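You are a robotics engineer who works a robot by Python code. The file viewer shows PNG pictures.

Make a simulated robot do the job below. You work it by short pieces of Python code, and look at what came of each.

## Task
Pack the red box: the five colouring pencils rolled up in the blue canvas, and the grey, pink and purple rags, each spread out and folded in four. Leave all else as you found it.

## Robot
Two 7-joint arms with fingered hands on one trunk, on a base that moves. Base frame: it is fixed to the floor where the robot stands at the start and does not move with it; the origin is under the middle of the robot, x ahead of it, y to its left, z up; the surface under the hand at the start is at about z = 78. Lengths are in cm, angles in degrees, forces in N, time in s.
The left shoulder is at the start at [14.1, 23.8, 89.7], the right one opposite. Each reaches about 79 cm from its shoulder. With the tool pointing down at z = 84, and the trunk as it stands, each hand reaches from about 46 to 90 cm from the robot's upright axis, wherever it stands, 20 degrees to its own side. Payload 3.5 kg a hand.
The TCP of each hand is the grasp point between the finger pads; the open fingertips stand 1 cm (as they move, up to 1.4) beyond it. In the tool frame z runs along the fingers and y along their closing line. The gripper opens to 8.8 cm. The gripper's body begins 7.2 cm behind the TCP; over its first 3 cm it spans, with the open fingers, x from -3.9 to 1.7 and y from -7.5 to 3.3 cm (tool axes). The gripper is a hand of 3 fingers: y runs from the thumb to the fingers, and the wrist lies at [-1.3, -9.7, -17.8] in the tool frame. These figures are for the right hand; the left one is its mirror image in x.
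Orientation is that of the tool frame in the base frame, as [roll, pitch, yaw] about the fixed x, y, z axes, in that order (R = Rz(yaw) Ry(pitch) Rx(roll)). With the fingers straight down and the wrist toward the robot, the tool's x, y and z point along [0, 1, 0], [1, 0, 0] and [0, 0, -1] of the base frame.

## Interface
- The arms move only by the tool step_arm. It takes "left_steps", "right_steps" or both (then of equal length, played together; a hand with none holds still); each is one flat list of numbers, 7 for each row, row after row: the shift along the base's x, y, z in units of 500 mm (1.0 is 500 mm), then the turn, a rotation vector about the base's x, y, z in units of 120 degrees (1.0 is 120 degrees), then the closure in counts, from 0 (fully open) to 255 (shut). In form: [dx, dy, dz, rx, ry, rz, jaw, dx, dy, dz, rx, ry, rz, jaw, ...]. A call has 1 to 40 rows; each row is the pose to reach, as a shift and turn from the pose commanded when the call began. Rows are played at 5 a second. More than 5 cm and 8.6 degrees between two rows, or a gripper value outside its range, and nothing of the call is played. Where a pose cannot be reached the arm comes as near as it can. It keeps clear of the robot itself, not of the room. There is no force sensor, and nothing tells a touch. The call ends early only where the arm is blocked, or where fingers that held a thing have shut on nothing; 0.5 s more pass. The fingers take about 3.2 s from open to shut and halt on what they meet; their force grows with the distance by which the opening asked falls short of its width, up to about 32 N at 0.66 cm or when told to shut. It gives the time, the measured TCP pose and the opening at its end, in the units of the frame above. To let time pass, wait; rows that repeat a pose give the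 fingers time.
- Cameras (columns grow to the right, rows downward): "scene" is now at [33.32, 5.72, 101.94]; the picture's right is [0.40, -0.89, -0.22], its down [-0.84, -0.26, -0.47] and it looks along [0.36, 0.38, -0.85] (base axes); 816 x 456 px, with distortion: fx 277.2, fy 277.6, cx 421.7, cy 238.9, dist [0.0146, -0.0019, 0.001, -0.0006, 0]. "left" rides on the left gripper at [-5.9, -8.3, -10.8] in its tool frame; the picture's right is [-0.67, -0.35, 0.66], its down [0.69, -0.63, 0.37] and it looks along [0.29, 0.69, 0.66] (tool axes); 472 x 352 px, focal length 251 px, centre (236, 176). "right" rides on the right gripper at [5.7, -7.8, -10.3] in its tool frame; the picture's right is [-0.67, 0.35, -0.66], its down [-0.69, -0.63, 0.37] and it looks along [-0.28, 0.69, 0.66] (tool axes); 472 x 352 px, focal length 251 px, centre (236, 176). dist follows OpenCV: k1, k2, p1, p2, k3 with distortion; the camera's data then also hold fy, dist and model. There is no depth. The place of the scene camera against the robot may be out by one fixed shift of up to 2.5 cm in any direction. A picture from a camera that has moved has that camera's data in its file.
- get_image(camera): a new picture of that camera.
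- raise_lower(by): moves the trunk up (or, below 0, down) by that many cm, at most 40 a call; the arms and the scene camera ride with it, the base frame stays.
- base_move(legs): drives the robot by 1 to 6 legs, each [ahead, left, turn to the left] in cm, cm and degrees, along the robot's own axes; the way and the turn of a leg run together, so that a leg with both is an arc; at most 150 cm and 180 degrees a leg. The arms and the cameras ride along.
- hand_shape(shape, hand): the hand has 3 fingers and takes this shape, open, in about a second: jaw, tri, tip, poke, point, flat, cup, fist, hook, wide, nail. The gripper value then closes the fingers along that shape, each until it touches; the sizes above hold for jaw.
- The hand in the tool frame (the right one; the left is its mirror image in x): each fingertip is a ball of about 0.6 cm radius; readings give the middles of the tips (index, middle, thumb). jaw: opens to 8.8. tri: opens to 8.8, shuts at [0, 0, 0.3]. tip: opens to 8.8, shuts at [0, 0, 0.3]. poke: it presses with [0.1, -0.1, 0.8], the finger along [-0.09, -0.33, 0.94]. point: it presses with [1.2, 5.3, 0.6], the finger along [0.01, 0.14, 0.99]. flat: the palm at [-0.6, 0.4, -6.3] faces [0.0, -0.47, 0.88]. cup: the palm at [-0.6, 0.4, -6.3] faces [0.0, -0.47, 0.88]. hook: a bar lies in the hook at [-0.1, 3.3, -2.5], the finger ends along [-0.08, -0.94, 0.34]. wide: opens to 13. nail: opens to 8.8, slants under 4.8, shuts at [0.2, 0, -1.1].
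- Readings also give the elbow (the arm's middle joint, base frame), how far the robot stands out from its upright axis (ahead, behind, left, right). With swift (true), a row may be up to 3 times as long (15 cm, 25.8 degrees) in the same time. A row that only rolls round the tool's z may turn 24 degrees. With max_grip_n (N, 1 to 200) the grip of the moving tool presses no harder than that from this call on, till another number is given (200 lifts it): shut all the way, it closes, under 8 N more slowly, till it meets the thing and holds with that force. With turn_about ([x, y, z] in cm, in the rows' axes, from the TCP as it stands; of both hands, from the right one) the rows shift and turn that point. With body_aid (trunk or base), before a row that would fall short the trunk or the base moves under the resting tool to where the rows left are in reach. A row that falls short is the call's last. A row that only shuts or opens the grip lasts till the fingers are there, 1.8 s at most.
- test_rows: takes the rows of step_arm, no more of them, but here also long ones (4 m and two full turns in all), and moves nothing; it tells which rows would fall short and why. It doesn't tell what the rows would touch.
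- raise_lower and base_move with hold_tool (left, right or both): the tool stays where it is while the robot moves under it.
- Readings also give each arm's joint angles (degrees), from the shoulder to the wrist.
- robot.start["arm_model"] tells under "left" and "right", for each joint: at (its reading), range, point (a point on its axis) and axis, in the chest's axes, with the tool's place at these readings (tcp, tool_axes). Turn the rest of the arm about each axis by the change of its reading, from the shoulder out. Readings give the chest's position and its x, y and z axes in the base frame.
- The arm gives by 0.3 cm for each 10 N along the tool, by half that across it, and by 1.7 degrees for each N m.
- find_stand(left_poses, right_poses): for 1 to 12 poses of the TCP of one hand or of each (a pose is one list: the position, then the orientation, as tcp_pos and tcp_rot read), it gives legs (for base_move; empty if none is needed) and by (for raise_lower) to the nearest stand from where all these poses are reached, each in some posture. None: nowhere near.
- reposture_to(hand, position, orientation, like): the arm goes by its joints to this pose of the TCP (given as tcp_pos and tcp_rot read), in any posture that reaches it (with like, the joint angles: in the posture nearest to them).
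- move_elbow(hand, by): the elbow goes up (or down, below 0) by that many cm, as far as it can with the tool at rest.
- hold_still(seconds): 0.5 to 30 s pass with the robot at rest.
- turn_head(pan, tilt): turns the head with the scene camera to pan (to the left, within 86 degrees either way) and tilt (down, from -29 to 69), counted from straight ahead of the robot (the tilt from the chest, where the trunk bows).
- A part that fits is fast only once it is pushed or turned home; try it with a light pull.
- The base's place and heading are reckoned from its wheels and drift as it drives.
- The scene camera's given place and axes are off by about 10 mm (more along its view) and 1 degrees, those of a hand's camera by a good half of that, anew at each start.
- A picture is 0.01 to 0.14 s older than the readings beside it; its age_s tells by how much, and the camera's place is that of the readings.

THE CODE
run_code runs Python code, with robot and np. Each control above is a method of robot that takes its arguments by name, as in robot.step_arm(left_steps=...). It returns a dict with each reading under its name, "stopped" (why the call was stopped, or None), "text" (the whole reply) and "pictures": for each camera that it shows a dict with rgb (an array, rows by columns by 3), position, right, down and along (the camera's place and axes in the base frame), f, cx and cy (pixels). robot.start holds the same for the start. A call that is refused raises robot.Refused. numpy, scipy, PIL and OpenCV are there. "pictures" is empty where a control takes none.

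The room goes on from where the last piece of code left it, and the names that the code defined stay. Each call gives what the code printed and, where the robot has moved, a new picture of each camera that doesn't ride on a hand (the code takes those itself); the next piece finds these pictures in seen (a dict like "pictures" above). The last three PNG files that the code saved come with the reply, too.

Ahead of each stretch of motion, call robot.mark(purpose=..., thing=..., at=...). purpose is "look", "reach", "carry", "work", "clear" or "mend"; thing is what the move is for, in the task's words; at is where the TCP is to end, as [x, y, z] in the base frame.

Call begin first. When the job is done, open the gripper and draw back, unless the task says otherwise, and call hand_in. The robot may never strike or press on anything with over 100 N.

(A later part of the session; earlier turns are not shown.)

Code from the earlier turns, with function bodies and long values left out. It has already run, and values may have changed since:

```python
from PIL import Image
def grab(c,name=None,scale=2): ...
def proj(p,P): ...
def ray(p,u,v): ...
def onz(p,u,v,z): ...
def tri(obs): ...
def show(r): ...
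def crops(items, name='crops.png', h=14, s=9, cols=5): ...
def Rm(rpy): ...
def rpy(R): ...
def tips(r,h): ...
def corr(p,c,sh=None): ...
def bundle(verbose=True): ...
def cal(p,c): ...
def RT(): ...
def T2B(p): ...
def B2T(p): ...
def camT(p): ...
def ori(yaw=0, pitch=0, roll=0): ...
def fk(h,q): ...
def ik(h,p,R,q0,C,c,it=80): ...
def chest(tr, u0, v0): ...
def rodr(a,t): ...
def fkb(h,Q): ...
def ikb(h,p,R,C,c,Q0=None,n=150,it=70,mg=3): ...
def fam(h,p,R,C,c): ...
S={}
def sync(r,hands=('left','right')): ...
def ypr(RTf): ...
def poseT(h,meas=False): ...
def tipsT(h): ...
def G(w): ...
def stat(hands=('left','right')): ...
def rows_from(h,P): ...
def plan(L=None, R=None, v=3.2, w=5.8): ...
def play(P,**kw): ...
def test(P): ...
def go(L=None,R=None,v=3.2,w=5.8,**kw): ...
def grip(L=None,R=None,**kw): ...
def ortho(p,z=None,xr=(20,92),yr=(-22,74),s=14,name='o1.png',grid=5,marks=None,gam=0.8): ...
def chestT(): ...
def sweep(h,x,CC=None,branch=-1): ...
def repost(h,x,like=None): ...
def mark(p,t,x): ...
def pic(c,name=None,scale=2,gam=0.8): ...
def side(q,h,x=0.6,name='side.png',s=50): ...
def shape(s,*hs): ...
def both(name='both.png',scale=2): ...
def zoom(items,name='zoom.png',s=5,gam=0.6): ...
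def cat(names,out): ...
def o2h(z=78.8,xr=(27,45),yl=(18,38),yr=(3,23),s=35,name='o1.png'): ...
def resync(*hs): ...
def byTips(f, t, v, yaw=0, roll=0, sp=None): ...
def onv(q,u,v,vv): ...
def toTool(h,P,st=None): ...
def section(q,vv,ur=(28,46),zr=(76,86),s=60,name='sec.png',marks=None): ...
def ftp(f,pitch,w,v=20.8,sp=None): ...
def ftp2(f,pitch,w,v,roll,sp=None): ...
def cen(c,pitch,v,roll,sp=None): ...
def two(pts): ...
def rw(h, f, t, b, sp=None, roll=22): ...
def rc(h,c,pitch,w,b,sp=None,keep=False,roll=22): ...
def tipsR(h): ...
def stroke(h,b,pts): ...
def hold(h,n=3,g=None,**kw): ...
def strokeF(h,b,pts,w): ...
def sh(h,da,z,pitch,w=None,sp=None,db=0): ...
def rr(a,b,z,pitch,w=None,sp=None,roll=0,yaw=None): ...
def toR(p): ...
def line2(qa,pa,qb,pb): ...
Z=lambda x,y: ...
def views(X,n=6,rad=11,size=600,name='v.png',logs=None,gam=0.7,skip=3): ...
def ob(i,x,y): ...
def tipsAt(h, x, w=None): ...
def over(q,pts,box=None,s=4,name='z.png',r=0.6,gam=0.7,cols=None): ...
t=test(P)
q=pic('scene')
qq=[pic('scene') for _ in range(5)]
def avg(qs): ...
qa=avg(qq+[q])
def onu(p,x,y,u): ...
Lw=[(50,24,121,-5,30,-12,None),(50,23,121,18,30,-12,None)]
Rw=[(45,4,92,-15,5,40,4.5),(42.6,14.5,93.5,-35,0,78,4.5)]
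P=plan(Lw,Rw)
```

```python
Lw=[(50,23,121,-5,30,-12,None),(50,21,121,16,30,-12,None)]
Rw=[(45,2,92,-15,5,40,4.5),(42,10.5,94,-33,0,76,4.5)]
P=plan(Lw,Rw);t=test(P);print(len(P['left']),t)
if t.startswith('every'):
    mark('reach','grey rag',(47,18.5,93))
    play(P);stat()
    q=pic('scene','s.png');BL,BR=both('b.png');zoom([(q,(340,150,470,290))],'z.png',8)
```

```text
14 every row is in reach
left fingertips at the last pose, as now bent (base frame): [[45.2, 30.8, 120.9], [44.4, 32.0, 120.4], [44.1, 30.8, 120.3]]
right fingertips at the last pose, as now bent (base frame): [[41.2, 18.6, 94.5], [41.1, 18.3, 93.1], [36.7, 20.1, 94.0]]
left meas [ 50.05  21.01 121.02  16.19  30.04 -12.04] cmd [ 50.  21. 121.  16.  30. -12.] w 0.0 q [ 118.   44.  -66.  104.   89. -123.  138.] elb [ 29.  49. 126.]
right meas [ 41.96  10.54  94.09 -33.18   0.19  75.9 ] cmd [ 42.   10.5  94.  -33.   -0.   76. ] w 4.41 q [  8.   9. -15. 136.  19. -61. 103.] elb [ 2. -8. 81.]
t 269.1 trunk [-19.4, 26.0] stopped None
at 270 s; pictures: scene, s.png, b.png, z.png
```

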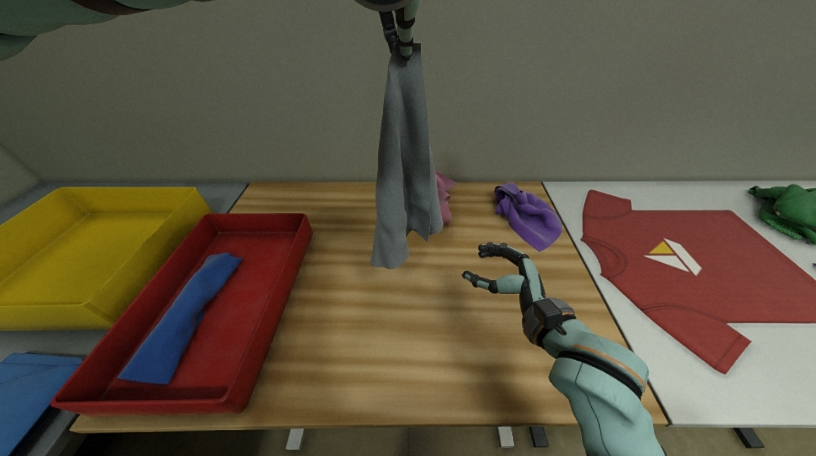

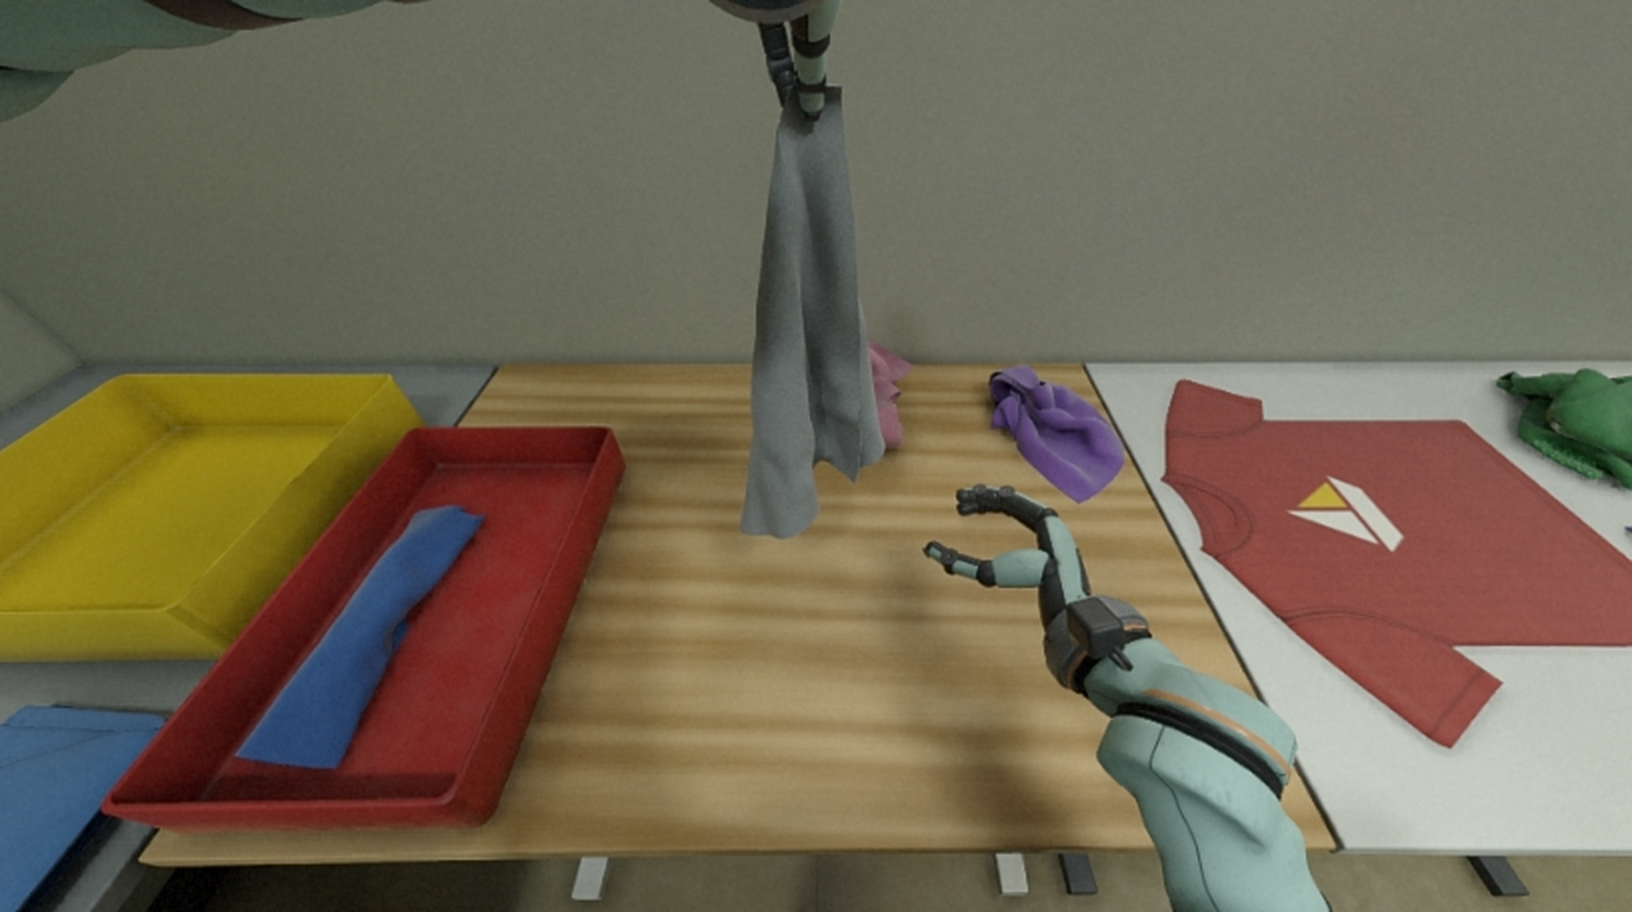

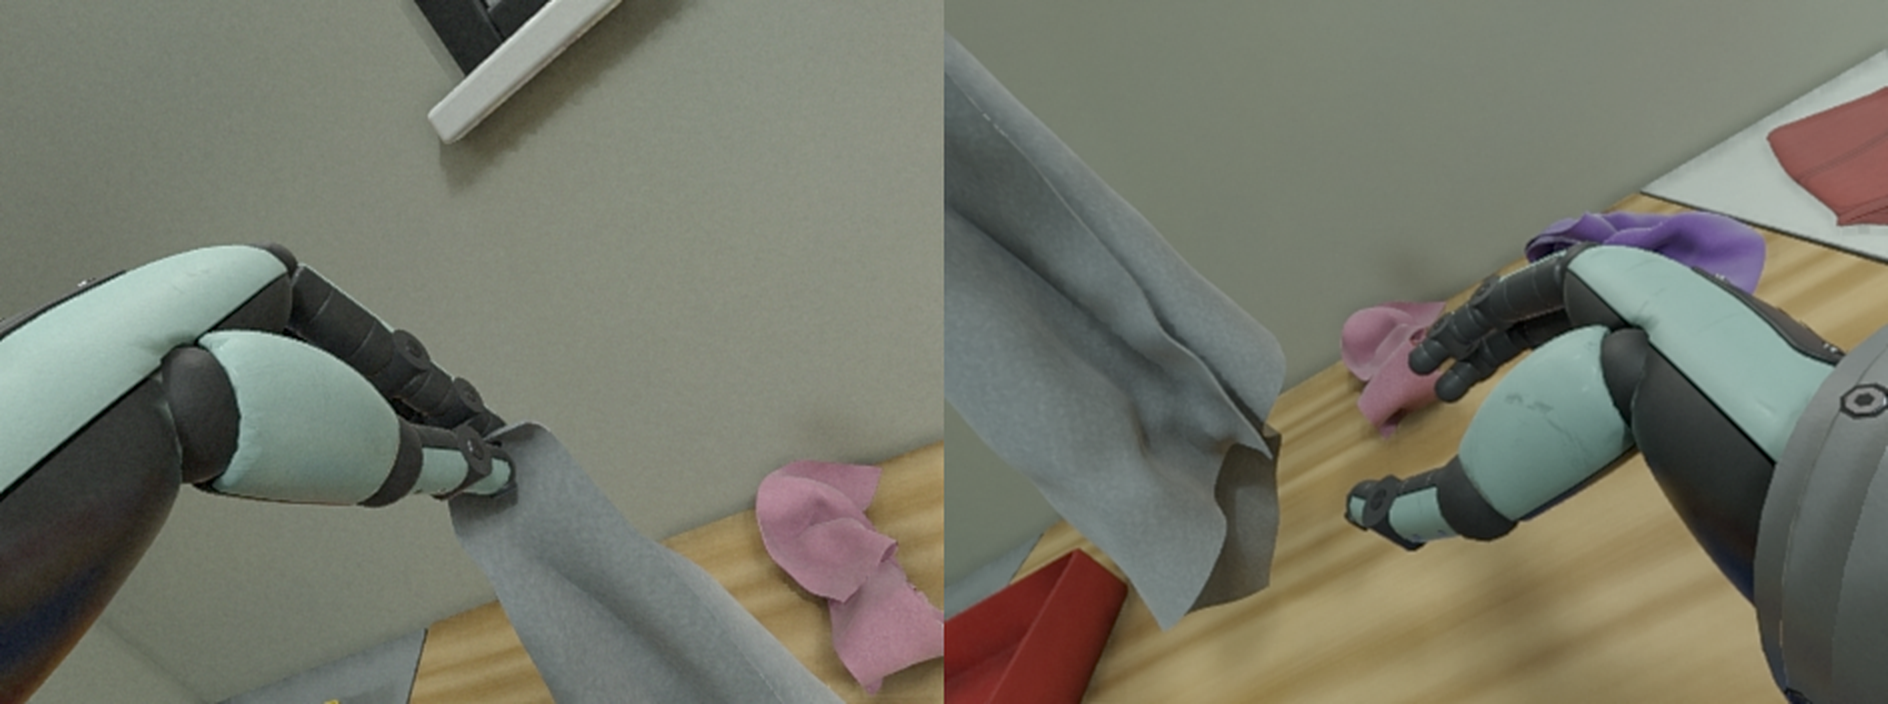

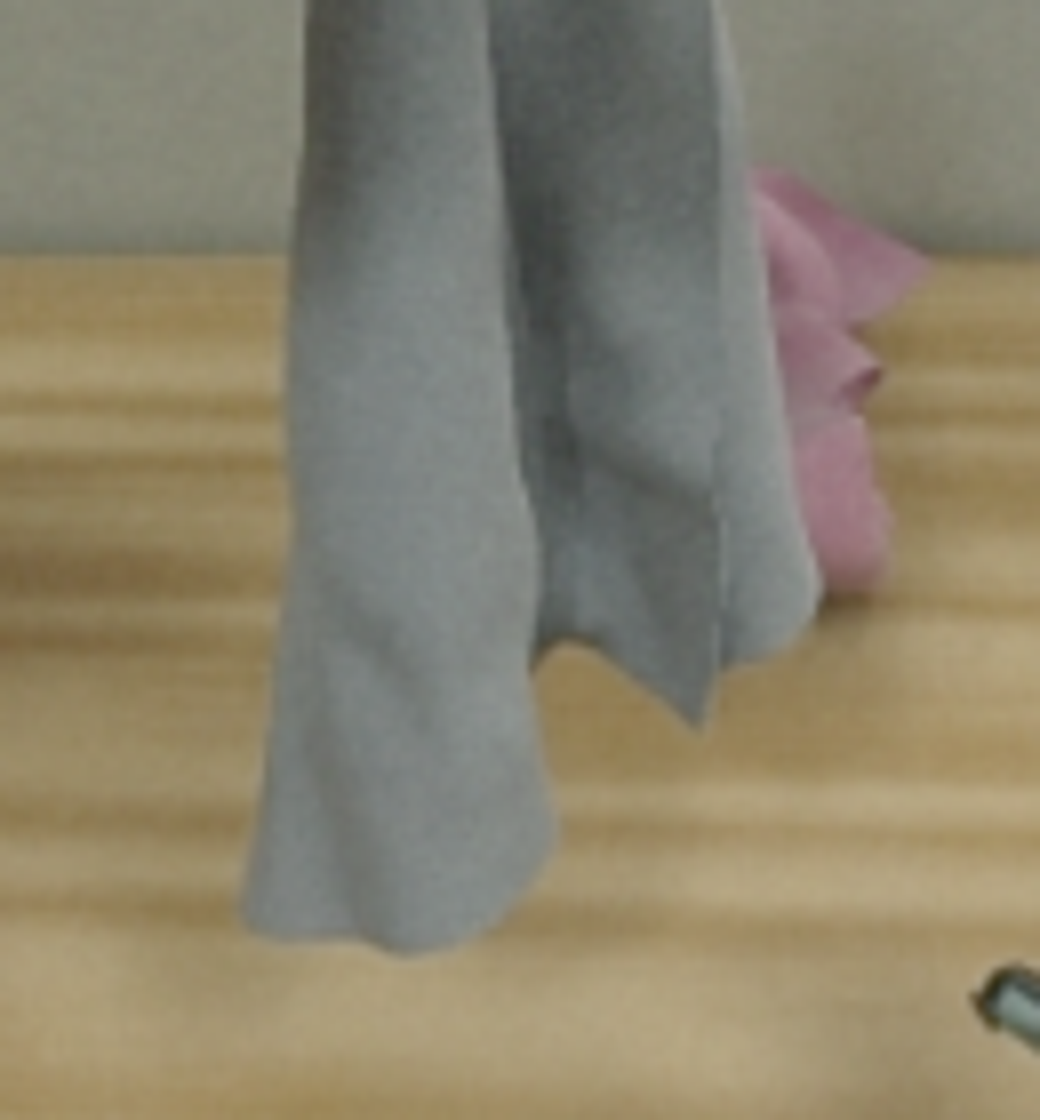

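```python
q1=pic('scene');B1=pic('right');q=pic('scene');BR=pic('right')
print(np.abs(B1['rgb'].astype(float)-BR['rgb']).mean())
zoom([(q,(365,180,455,275)),(BR,(70,130,200,325))],'z.png',6)
im=[Image.fromarray((255*(q['rgb'][180:275,365:455]/255.)**.6).astype(np.uint8)).resize((900,950),Image.BICUBIC),Image.fromarray((255*(BR['rgb'][130:320,50:230]/255.)**.6).astype(np.uint8)).resize((900,950),Image.BICUBIC)]
I=Image.new('RGB',(1800,950));I.paste(im[0],(0,0));I.paste(im[1],(900,0));I.save('z.png')
print(tri([(q,427.5,241.2),(BR,163,229)]))
```

```text
4.542047862095532
(array([48.12, 17.99, 92.21]), [0.1366673104283934, 0.13666731042836805])
at 271 s; pictures: z.png
```

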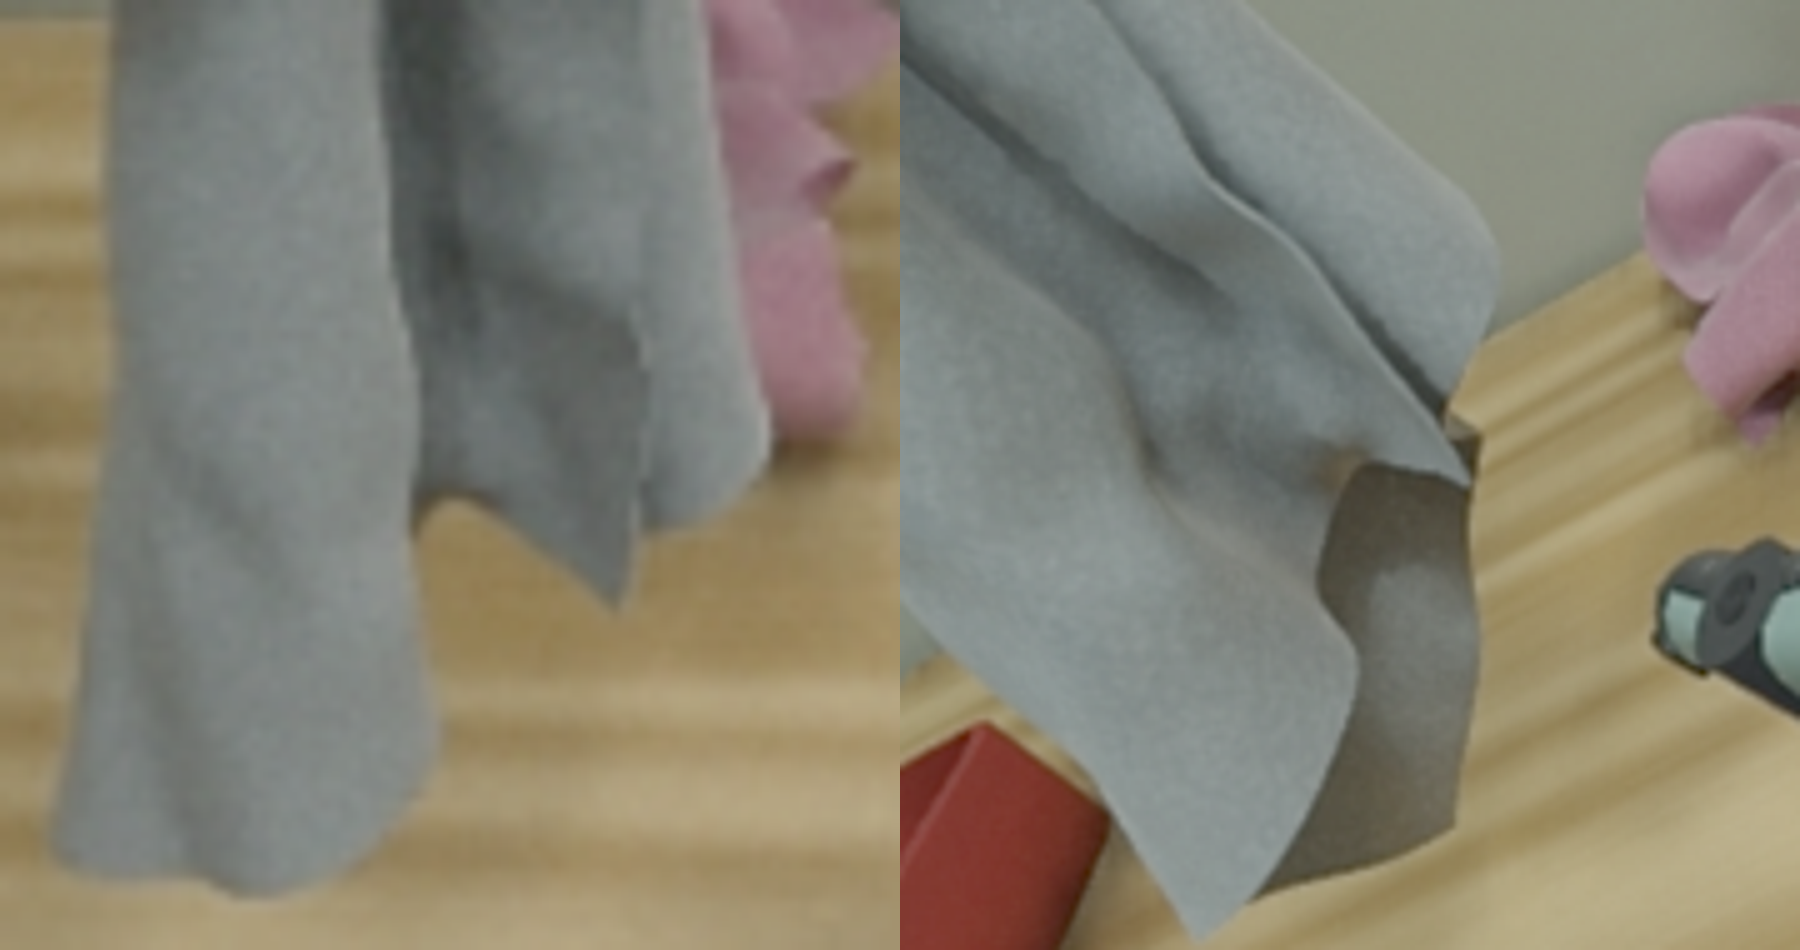

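```python
def curve3(qa,pa,qb,pb):
    # points pa of picture a matched to polyline pb of picture b along epipolar planes
    pb=np.array(pb,float);out=[]
    for p in pa:
        d=ray(qa,*p);n=np.cross(d,qb['position']-qa['position']);s=np.array([n@ray(qb,*x) for x in pb]);res=[]
        for i in range(len(pb)-1):
            if s[i]*s[i+1]<=0:
                t=s[i]/(s[i]-s[i+1]);res.append(np.round(tri([(qa,*p),(qb,*(pb[i]+t*(pb[i+1]-pb[i])))])[0],1))
        out.append(res)
    return out
A=lambda x,y:(365+x/10,180+y/10);Bq=lambda x,y:(50+(x-900)/5,130+y/5)
print('tip',tri([(q,*A(620,612)),(BR,*Bq(1470,487))]))
print('side edge',curve3(q,[A(635,540),A(643,440),A(640,330),A(645,200),A(640,50)],BR,[Bq(1470,487),Bq(1400,385),Bq(1290,240),Bq(1212,178),Bq(1150,70),Bq(1090,0)]))
print('bottom edge',curve3(q,[A(570,570),A(520,530),A(460,497),A(425,520)],BR,[Bq(1470,487),Bq(1420,470),Bq(1365,462),Bq(1335,505),Bq(1318,580),Bq(1357,660)]))
print('rear fold',curve3(q,[A(770,450),A(740,495),A(690,525),A(650,527)],BR,[Bq(1450,185),Bq(1498,255),Bq(1490,320),Bq(1450,400),Bq(1400,410)]))
print('front',curve3(q,[A(440,750),A(390,830),A(280,895),A(200,880),A(60,865)],BR,[Bq(1318,580),Bq(1357,660),Bq(1335,760),Bq(1270,880),Bq(1200,940),Bq(1100,790)]))
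print('low corner',curve3(BR,[Bq(1455,825),Bq(1478,435)],q,[A(440,750),A(390,830),A(280,895),A(200,880),A(60,865),A(90,500)]))
```

```text
tip (array([48.36, 18.02, 92.08]), [0.03764731204605432, 0.0376473120460621])
side edge [[array([48.3, 17.8, 94. ])], [array([48.5, 17.7, 96.2])], [array([48.7, 17.8, 98.5])], [array([ 49.1,  17.7, 100.9])], []]
bottom edge [[array([48.5, 18.9, 93.1]), array([47.7, 18.9, 93.8])], [], [], [array([50.8, 21.6, 92. ])]]
rear fold [[array([49.4, 15.4, 95.1])], [array([48.9, 15.9, 94.5])], [array([48.7, 16.8, 94. ])], [array([49.1, 17.5, 93.5])]]
front [[array([46.3, 21.2, 90.8])], [array([45. , 22.1, 90.1]), array([42. , 21.8, 93.8])], [array([44.2, 24. , 89.4]), array([43.2, 23.9, 90.6])], [array([45.4, 25.6, 88.2]), array([44.5, 25.5, 89.3])], [array([47.2, 28.6, 86.4]), array([47.1, 28.6, 86.5])]]
low corner [[array([48.4, 23.6, 84.9]), array([57.1, 30.8, 76.9])], []]
at 271 s; pictures: none, as the robot has not moved
```

```python
Rw=[(44.6,15.6,94.4,-26,0,80,3.6,2.2),(48.1,16.9,94.5,-25,0,80,3.6,1.4)]
P=plan(R=Rw);t=test(P);print(t)
def look2(boxs=(365,180,475,275),boxh=(110,110,300,300),h='right'):
    global q,BR,BL
    q=pic('scene');B=pic(h)
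    if h=='right':BR=B
    else:BL=B
    a=over(q,[],boxs,950/(boxs[3]-boxs[1]),None,gam=.6);b=over(B,[],boxh,950/(boxh[3]-boxh[1]),None,gam=.6)
    I=Image.new('RGB',(a.width+b.width,950));I.paste(a,(0,0));I.paste(b,(a.width,0));I.save('z.png')
    global A,Bq
    sa=950/(boxs[3]-boxs[1]);sb=950/(boxh[3]-boxh[1]);w=a.width
    A=lambda x,y:(boxs[0]+x/sa,boxs[1]+y/sa);Bq=lambda x,y:(boxh[0]+(x-w)/sb,boxh[1]+y/sb)
if t.startswith('every'):
    play(P);stat(['right']);print(np.round(tipsT('right'),1));look2()
```

```text
every row is in reach
right fingertips at the last pose, as now bent (base frame): [[46.3, 26.3, 95.0], [46.4, 26.0, 93.5], [40.7, 27.4, 94.5]]
right meas [ 48.09  16.93  94.54 -25.3   -0.    79.8 ] cmd [ 48.1  16.9  94.5 -25.   -0.   80. ] w 3.47 q [ 24.  13. -21. 119.  19. -51. 109.] elb [11. -9. 83.]
t 272.3 trunk [-19.4, 26.0] stopped None
[[50.4 16.3 95. ]
 [50.3 16.1 93.4]
 [46.  18.4 94.5]]
at 273 s; pictures: scene
```

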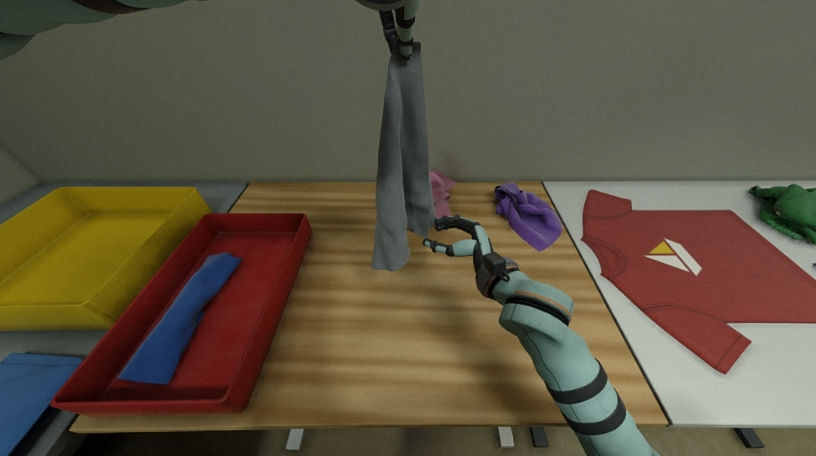

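View z.png

```text
The path z.png is not an absolute path, it should start with `/`. Maybe you meant /z.png?
```

```python
import os;print(os.getcwd());look2()
```

```text
/workdir/runs/start0
at 274 s; pictures: none, as the robot has not moved
```

```python
def look2(boxs=(375,180,475,275),boxh=(110,110,300,300),h='right',H=880,pts=[]):
    global q,BR,BL,A,Bq
    q=pic('scene');B=pic(h)
    if h=='right':BR=B
    else:BL=B
    sa=H/(boxs[3]-boxs[1]);sb=H/(boxh[3]-boxh[1])
    a=over(q,pts,boxs,sa,None,gam=.6);b=over(B,pts,boxh,sb,None,gam=.6);w=a.width
    I=Image.new('RGB',(w+b.width,H));I.paste(a,(0,0));I.paste(b,(w,0));I.save('z.png');print(I.size)
    A=lambda x,y:(boxs[0]+x/sa,boxs[1]+y/sa);Bq=lambda x,y:(boxh[0]+(x-w)/sb,boxh[1]+y/sb)
look2()
```

```text
(1806, 880)
at 274 s; pictures: z.png
```

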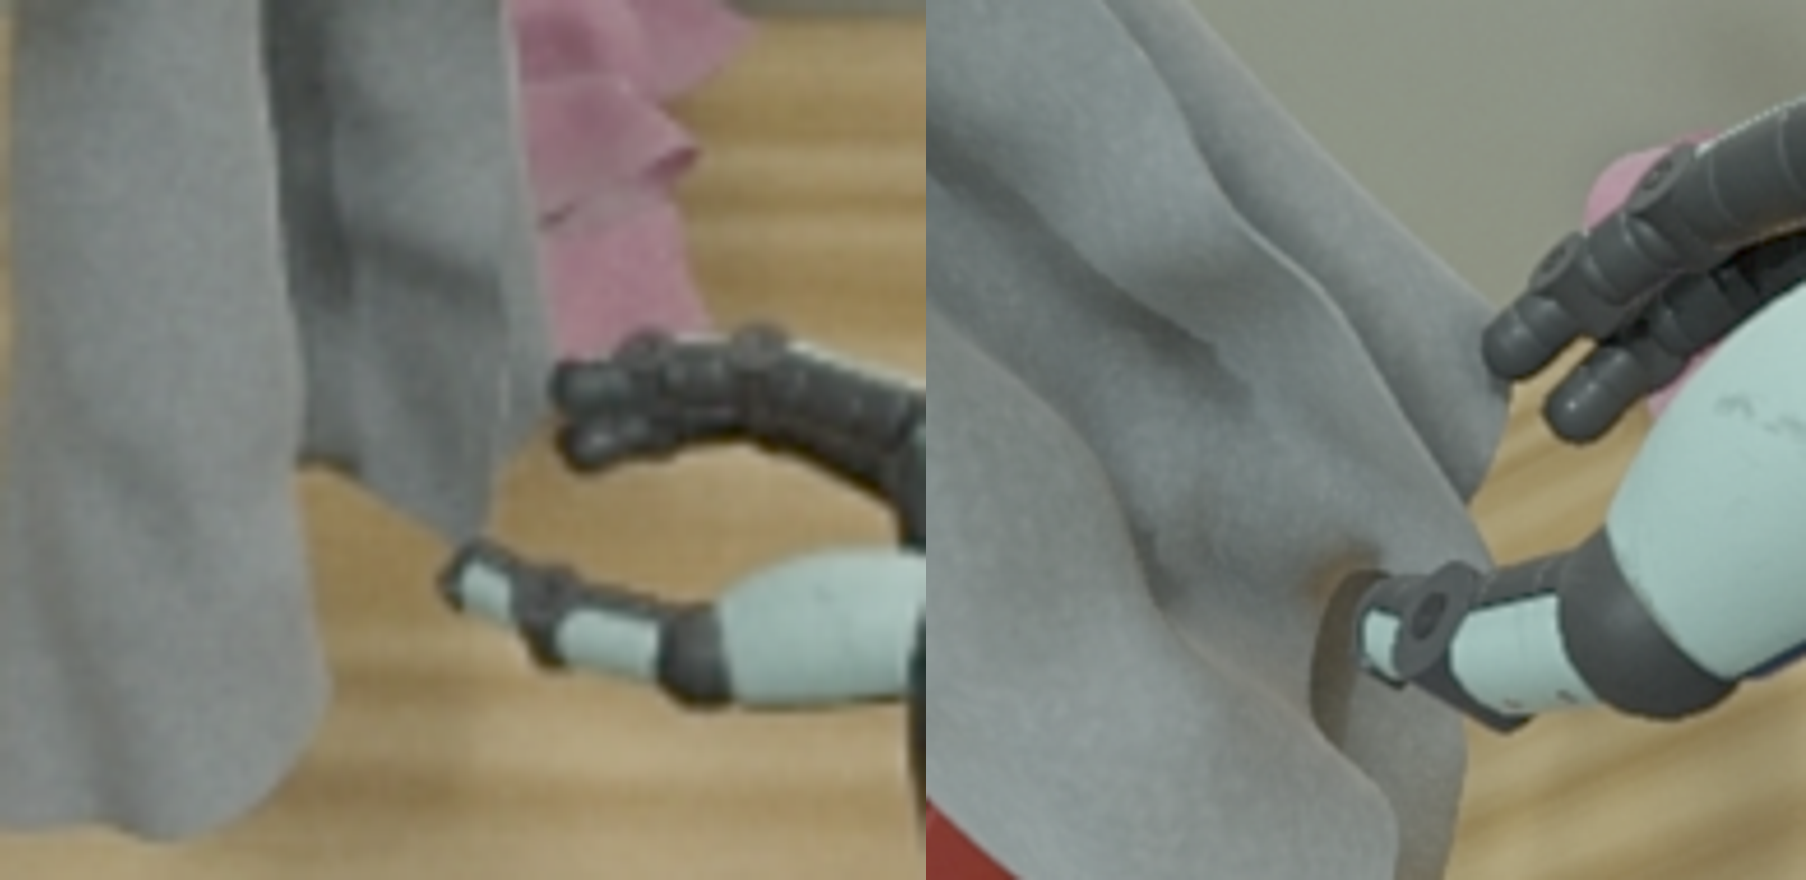

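```python
print('side edge',curve3(q,[A(490,510),A(503,440),A(507,380),A(503,290)],BR,[Bq(1495,565),Bq(1465,500),Bq(1400,410),Bq(1320,290),Bq(1235,215),Bq(1170,90)]))
print('rear fold',curve3(q,[A(552,390),A(540,425),A(515,452)],BR,[Bq(1440,270),Bq(1500,340),Bq(1508,420),Bq(1470,498)]))
print('bottom',curve3(q,[A(430,520),A(390,495),A(350,472)],BR,[Bq(1440,600),Bq(1375,570),Bq(1335,595),Bq(1312,670)]))
print('tip check',tri([(q,*A(575,385)),(BR,*Bq(1512,348))]),tipsT('right')[0])
```

```text
side edge [[array([48.9, 17.9, 93.2])], [array([48.9, 17.6, 95. ])], [array([49. , 17.6, 96.4])], [array([49.3, 17.7, 98.3])]]
rear fold [[array([50.8, 16.6, 94.5])], [array([50.4, 16.9, 94. ])], [array([49.9, 17.4, 93.7])]]
bottom [[array([48.1, 19. , 93.7]), array([47.4, 19. , 94.4])], [], []]
tip check (array([50.55, 16.21, 94.88]), [0.004465705305564195, 0.004465705305558266]) [50.45 16.26 94.95]
at 274 s; pictures: none, as the robot has not moved
```

```python
go(R=[(48.0,17.3,94.5,-25,0,80,2.5,0.8),(48.3,19.3,94.5,-25,0,80,2.5,0.8)]);print(np.round(tipsT('right'),1));look2()
```

```text
[[50.2 18.9 95. ]
 [50.  18.6 93.5]
 [46.7 20.3 94.5]]
(1806, 880)
at 276 s; pictures: scene, z.png
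```

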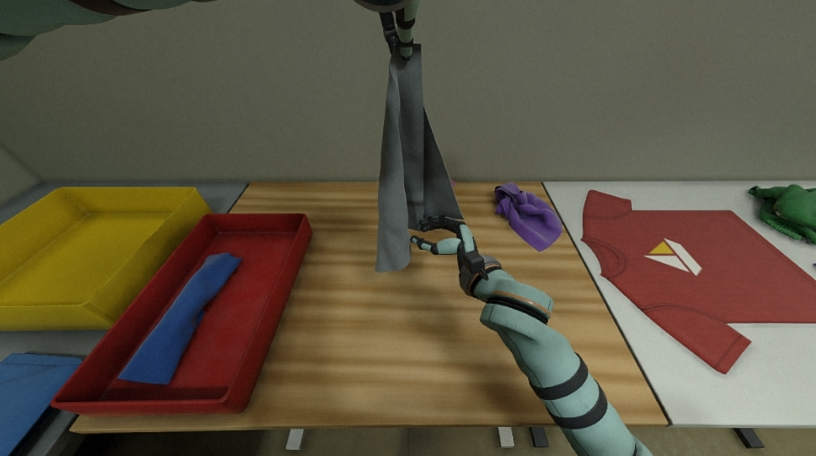

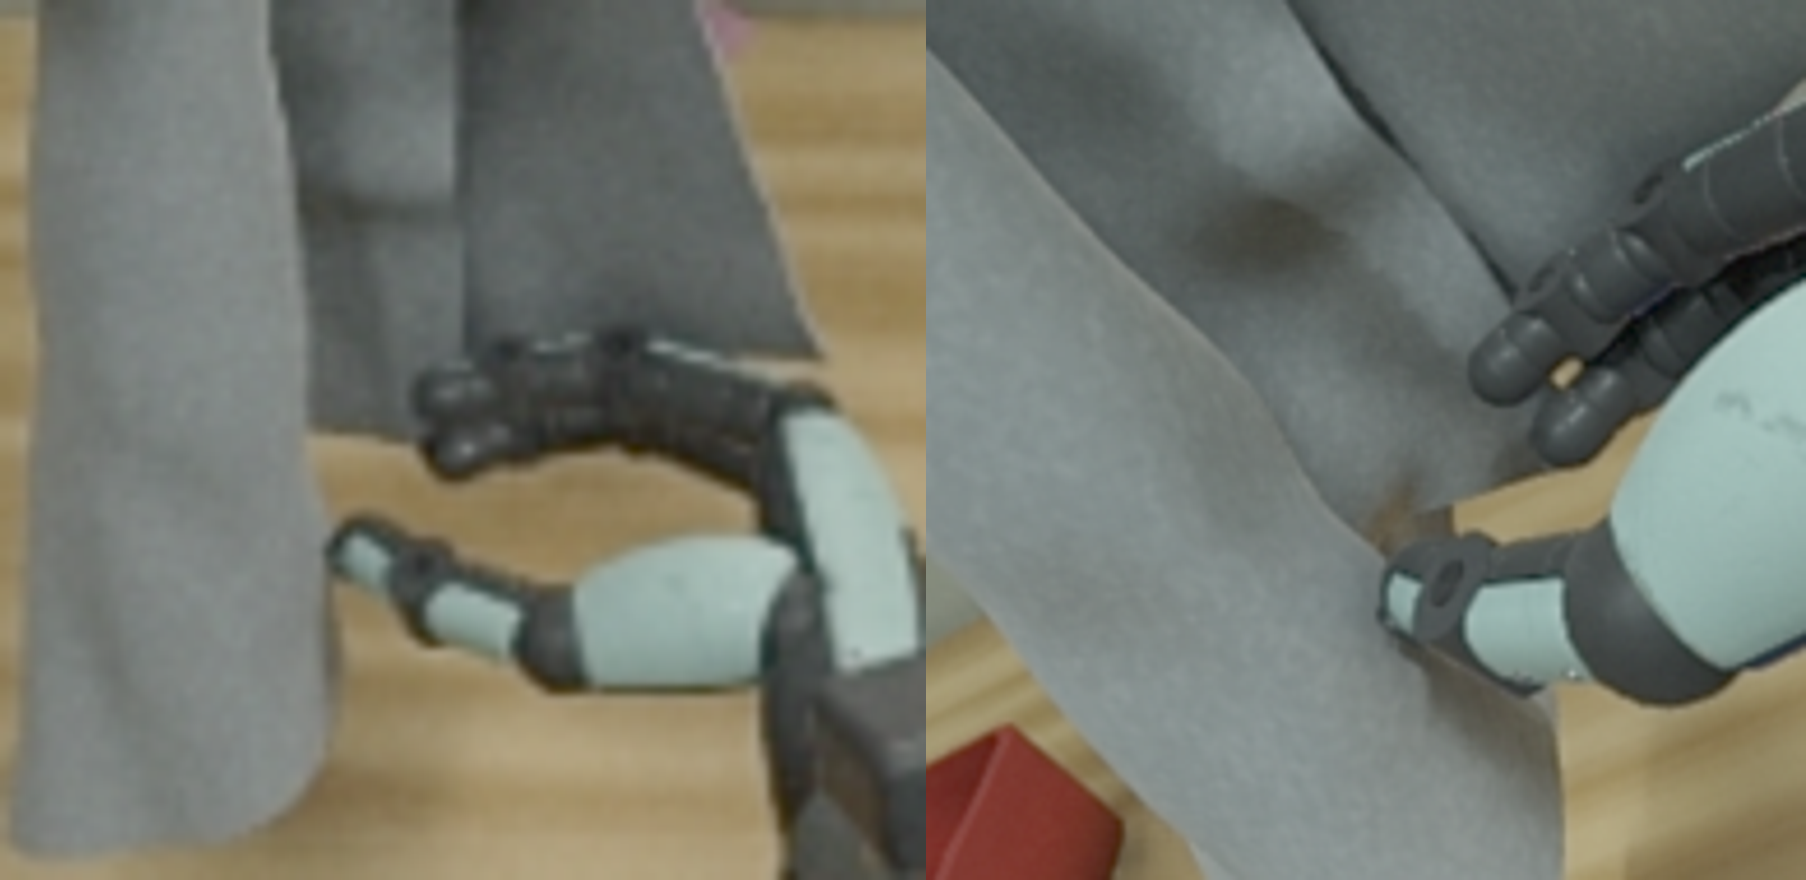

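```python
mark('mend','grey rag',(48.8,16.3,94.5))
go(R=[(48.7,16.3,94.5,-25,0,80,3.8,1.0)]);print(np.round(tipsT('right'),1));look2((375,170,485,275))
```

```text
[[51.2 15.5 95. ]
 [51.  15.3 93.6]
 [46.5 17.5 94.6]]
(1801, 880)
at 278 s; pictures: scene, z.png
```

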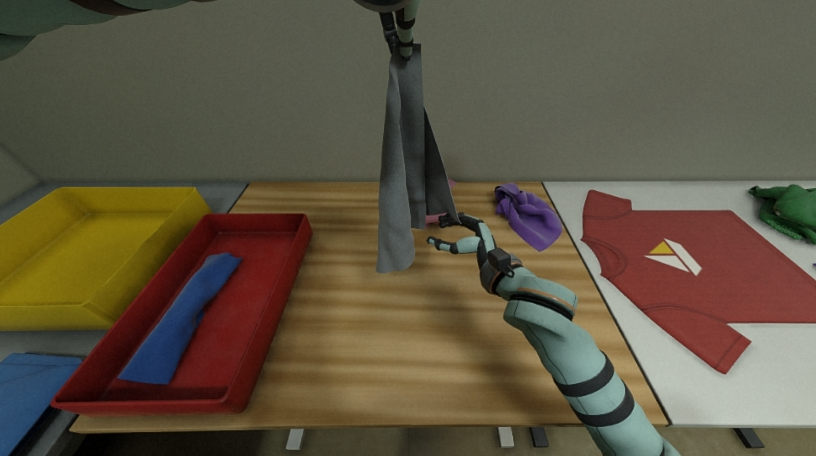

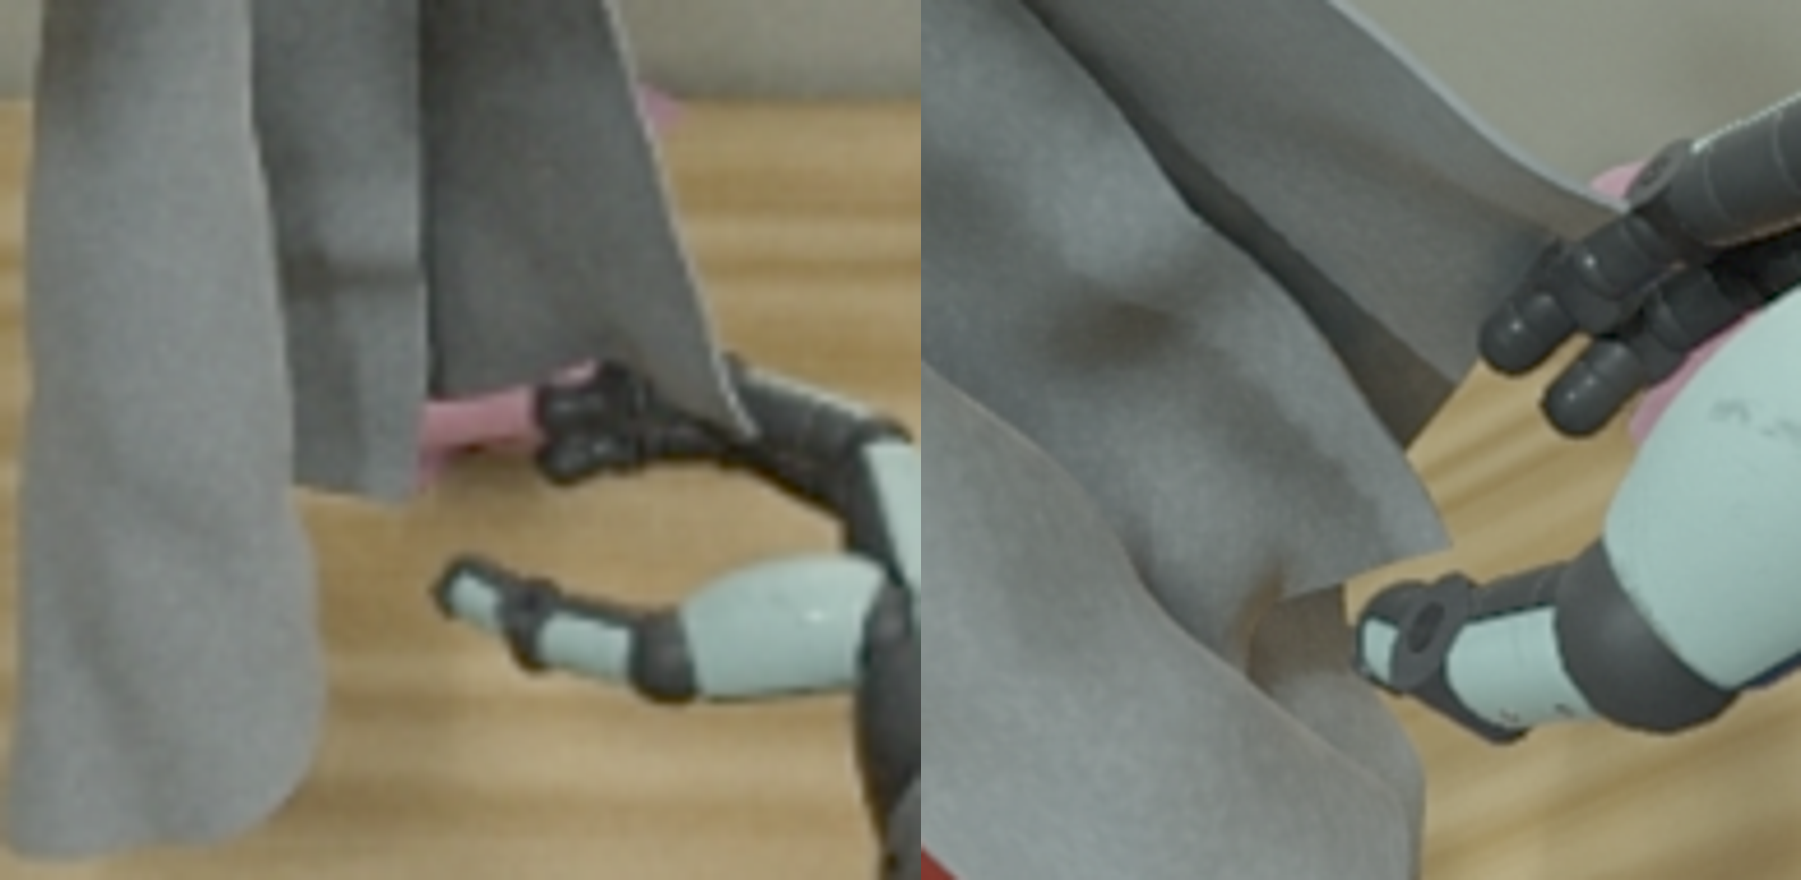

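```python
look2((375,170,485,275))
print('tip',tri([(q,*A(408,505)),(BR,*Bq(1451,546))]))
print('side edge',curve3(q,[A(420,440),A(424,380),A(422,290)],BR,[Bq(1451,546),Bq(1405,452),Bq(1330,345),Bq(1270,270),Bq(1195,215),Bq(1130,115)]))
print('bottom',curve3(q,[A(370,497),A(330,490),A(300,485)],BR,[Bq(1451,546),Bq(1345,580),Bq(1280,598),Bq(1250,640)]))
print('D hem',curve3(q,[A(440,398),A(490,390),A(540,378)],BR,[Bq(1405,452),Bq(1455,385),Bq(1485,350),Bq(1560,270)]))
```

```text
(1801, 880)
tip (array([51.31, 18.55, 92.02]), [0.007642395184289796, 0.007642395184268095])
side edge [[array([51.6, 18.3, 93.7])], [array([51.8, 18.2, 95.3])], [array([52.2, 18.3, 97.5])]]
bottom [[array([51.9, 19.4, 91.7])], [array([52.2, 20.3, 91.6])], [array([52.4, 21. , 91.6])]]
D hem [[array([53.1, 17.8, 93.6])], [array([52.7, 16.7, 94.2])], [array([52.7, 15.7, 94.6])]]
at 279 s; pictures: z.png
```

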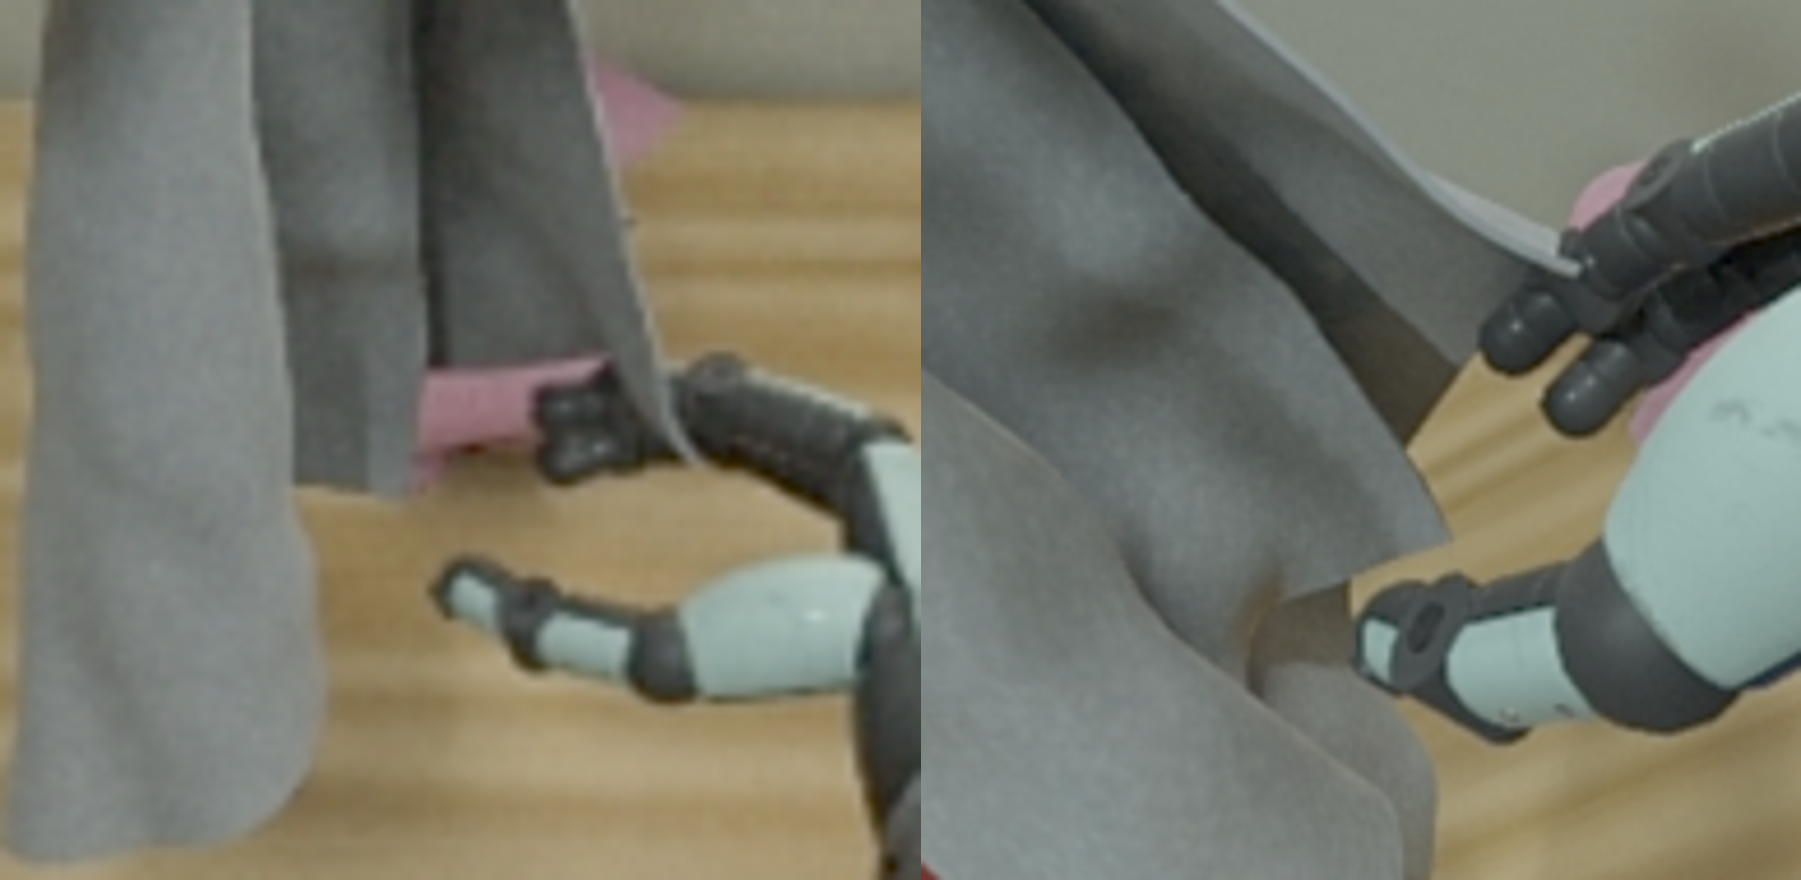

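```python
mark('reach','grey rag',(51.5,19.6,93.6))
go(R=[(51.3,16.0,94.2,-12,0,80,4.6,1.2),(51.6,19.6,93.7,-6,0,80,4.6,1.1)]);print(np.round(tipsT('right'),1));look2((375,170,485,275))
```

```text
[[54.5 19.6 94.2]
 [54.5 19.3 92.7]
 [48.6 20.1 93.6]]
(1801, 880)
at 281 s; pictures: scene, z.png
```

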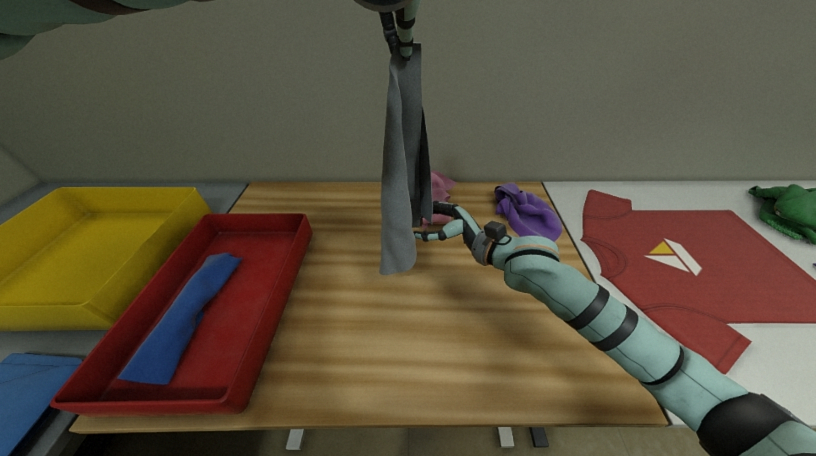

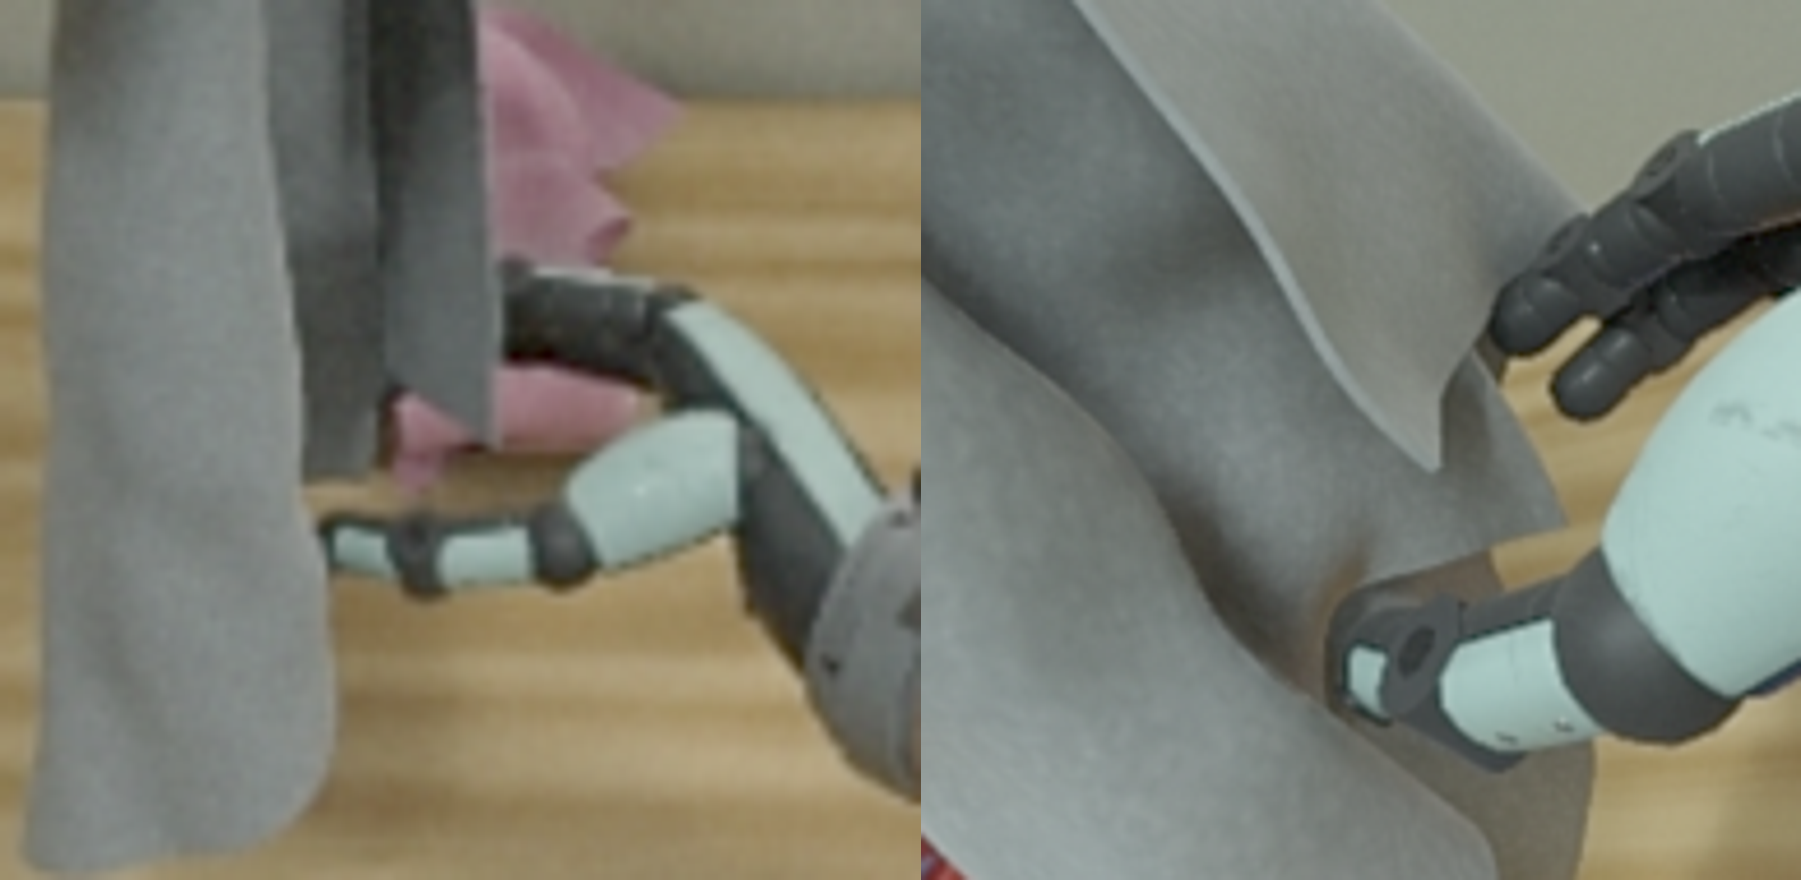

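```python
look2((375,170,485,275))
print('C',tri([(q,*A(365,478)),(BR,*Bq(1566,523))]));print('D',tri([(q,*A(497,443)),(BR,*Bq(1435,468))]))
print('C side',curve3(q,[A(380,430),A(385,390)],BR,[Bq(1566,523),Bq(1530,440),Bq(1475,350),Bq(1400,270)]))
print('C bottom',curve3(q,[A(340,479),A(310,481)],BR,[Bq(1566,523),Bq(1490,546),Bq(1365,585),Bq(1330,620)]))
print('D hem',curve3(q,[A(460,420),A(430,400),A(395,385)],BR,[Bq(1435,468),Bq(1443,400),Bq(1470,350),Bq(1495,315),Bq(1560,270)]))
```

```text
(1801, 880)
C (array([52.38, 19.5 , 91.83]), [0.013439688358044544, 0.013439688358051538])
D (array([48.24, 16.86, 96.64]), [0.08193605679294859, 0.0819360567929624])
C side [[array([52.4, 19.2, 93.3])], [array([52.5, 19. , 94.4])]]
C bottom [[array([52.8, 20.1, 91.5])], [array([52.7, 20.8, 91.5])]]
D hem [[array([49.5, 17.5, 96.3])], [array([50.5, 18.1, 95.9])], [array([51.6, 18.8, 95.4])]]
at 282 s; pictures: z.png
```

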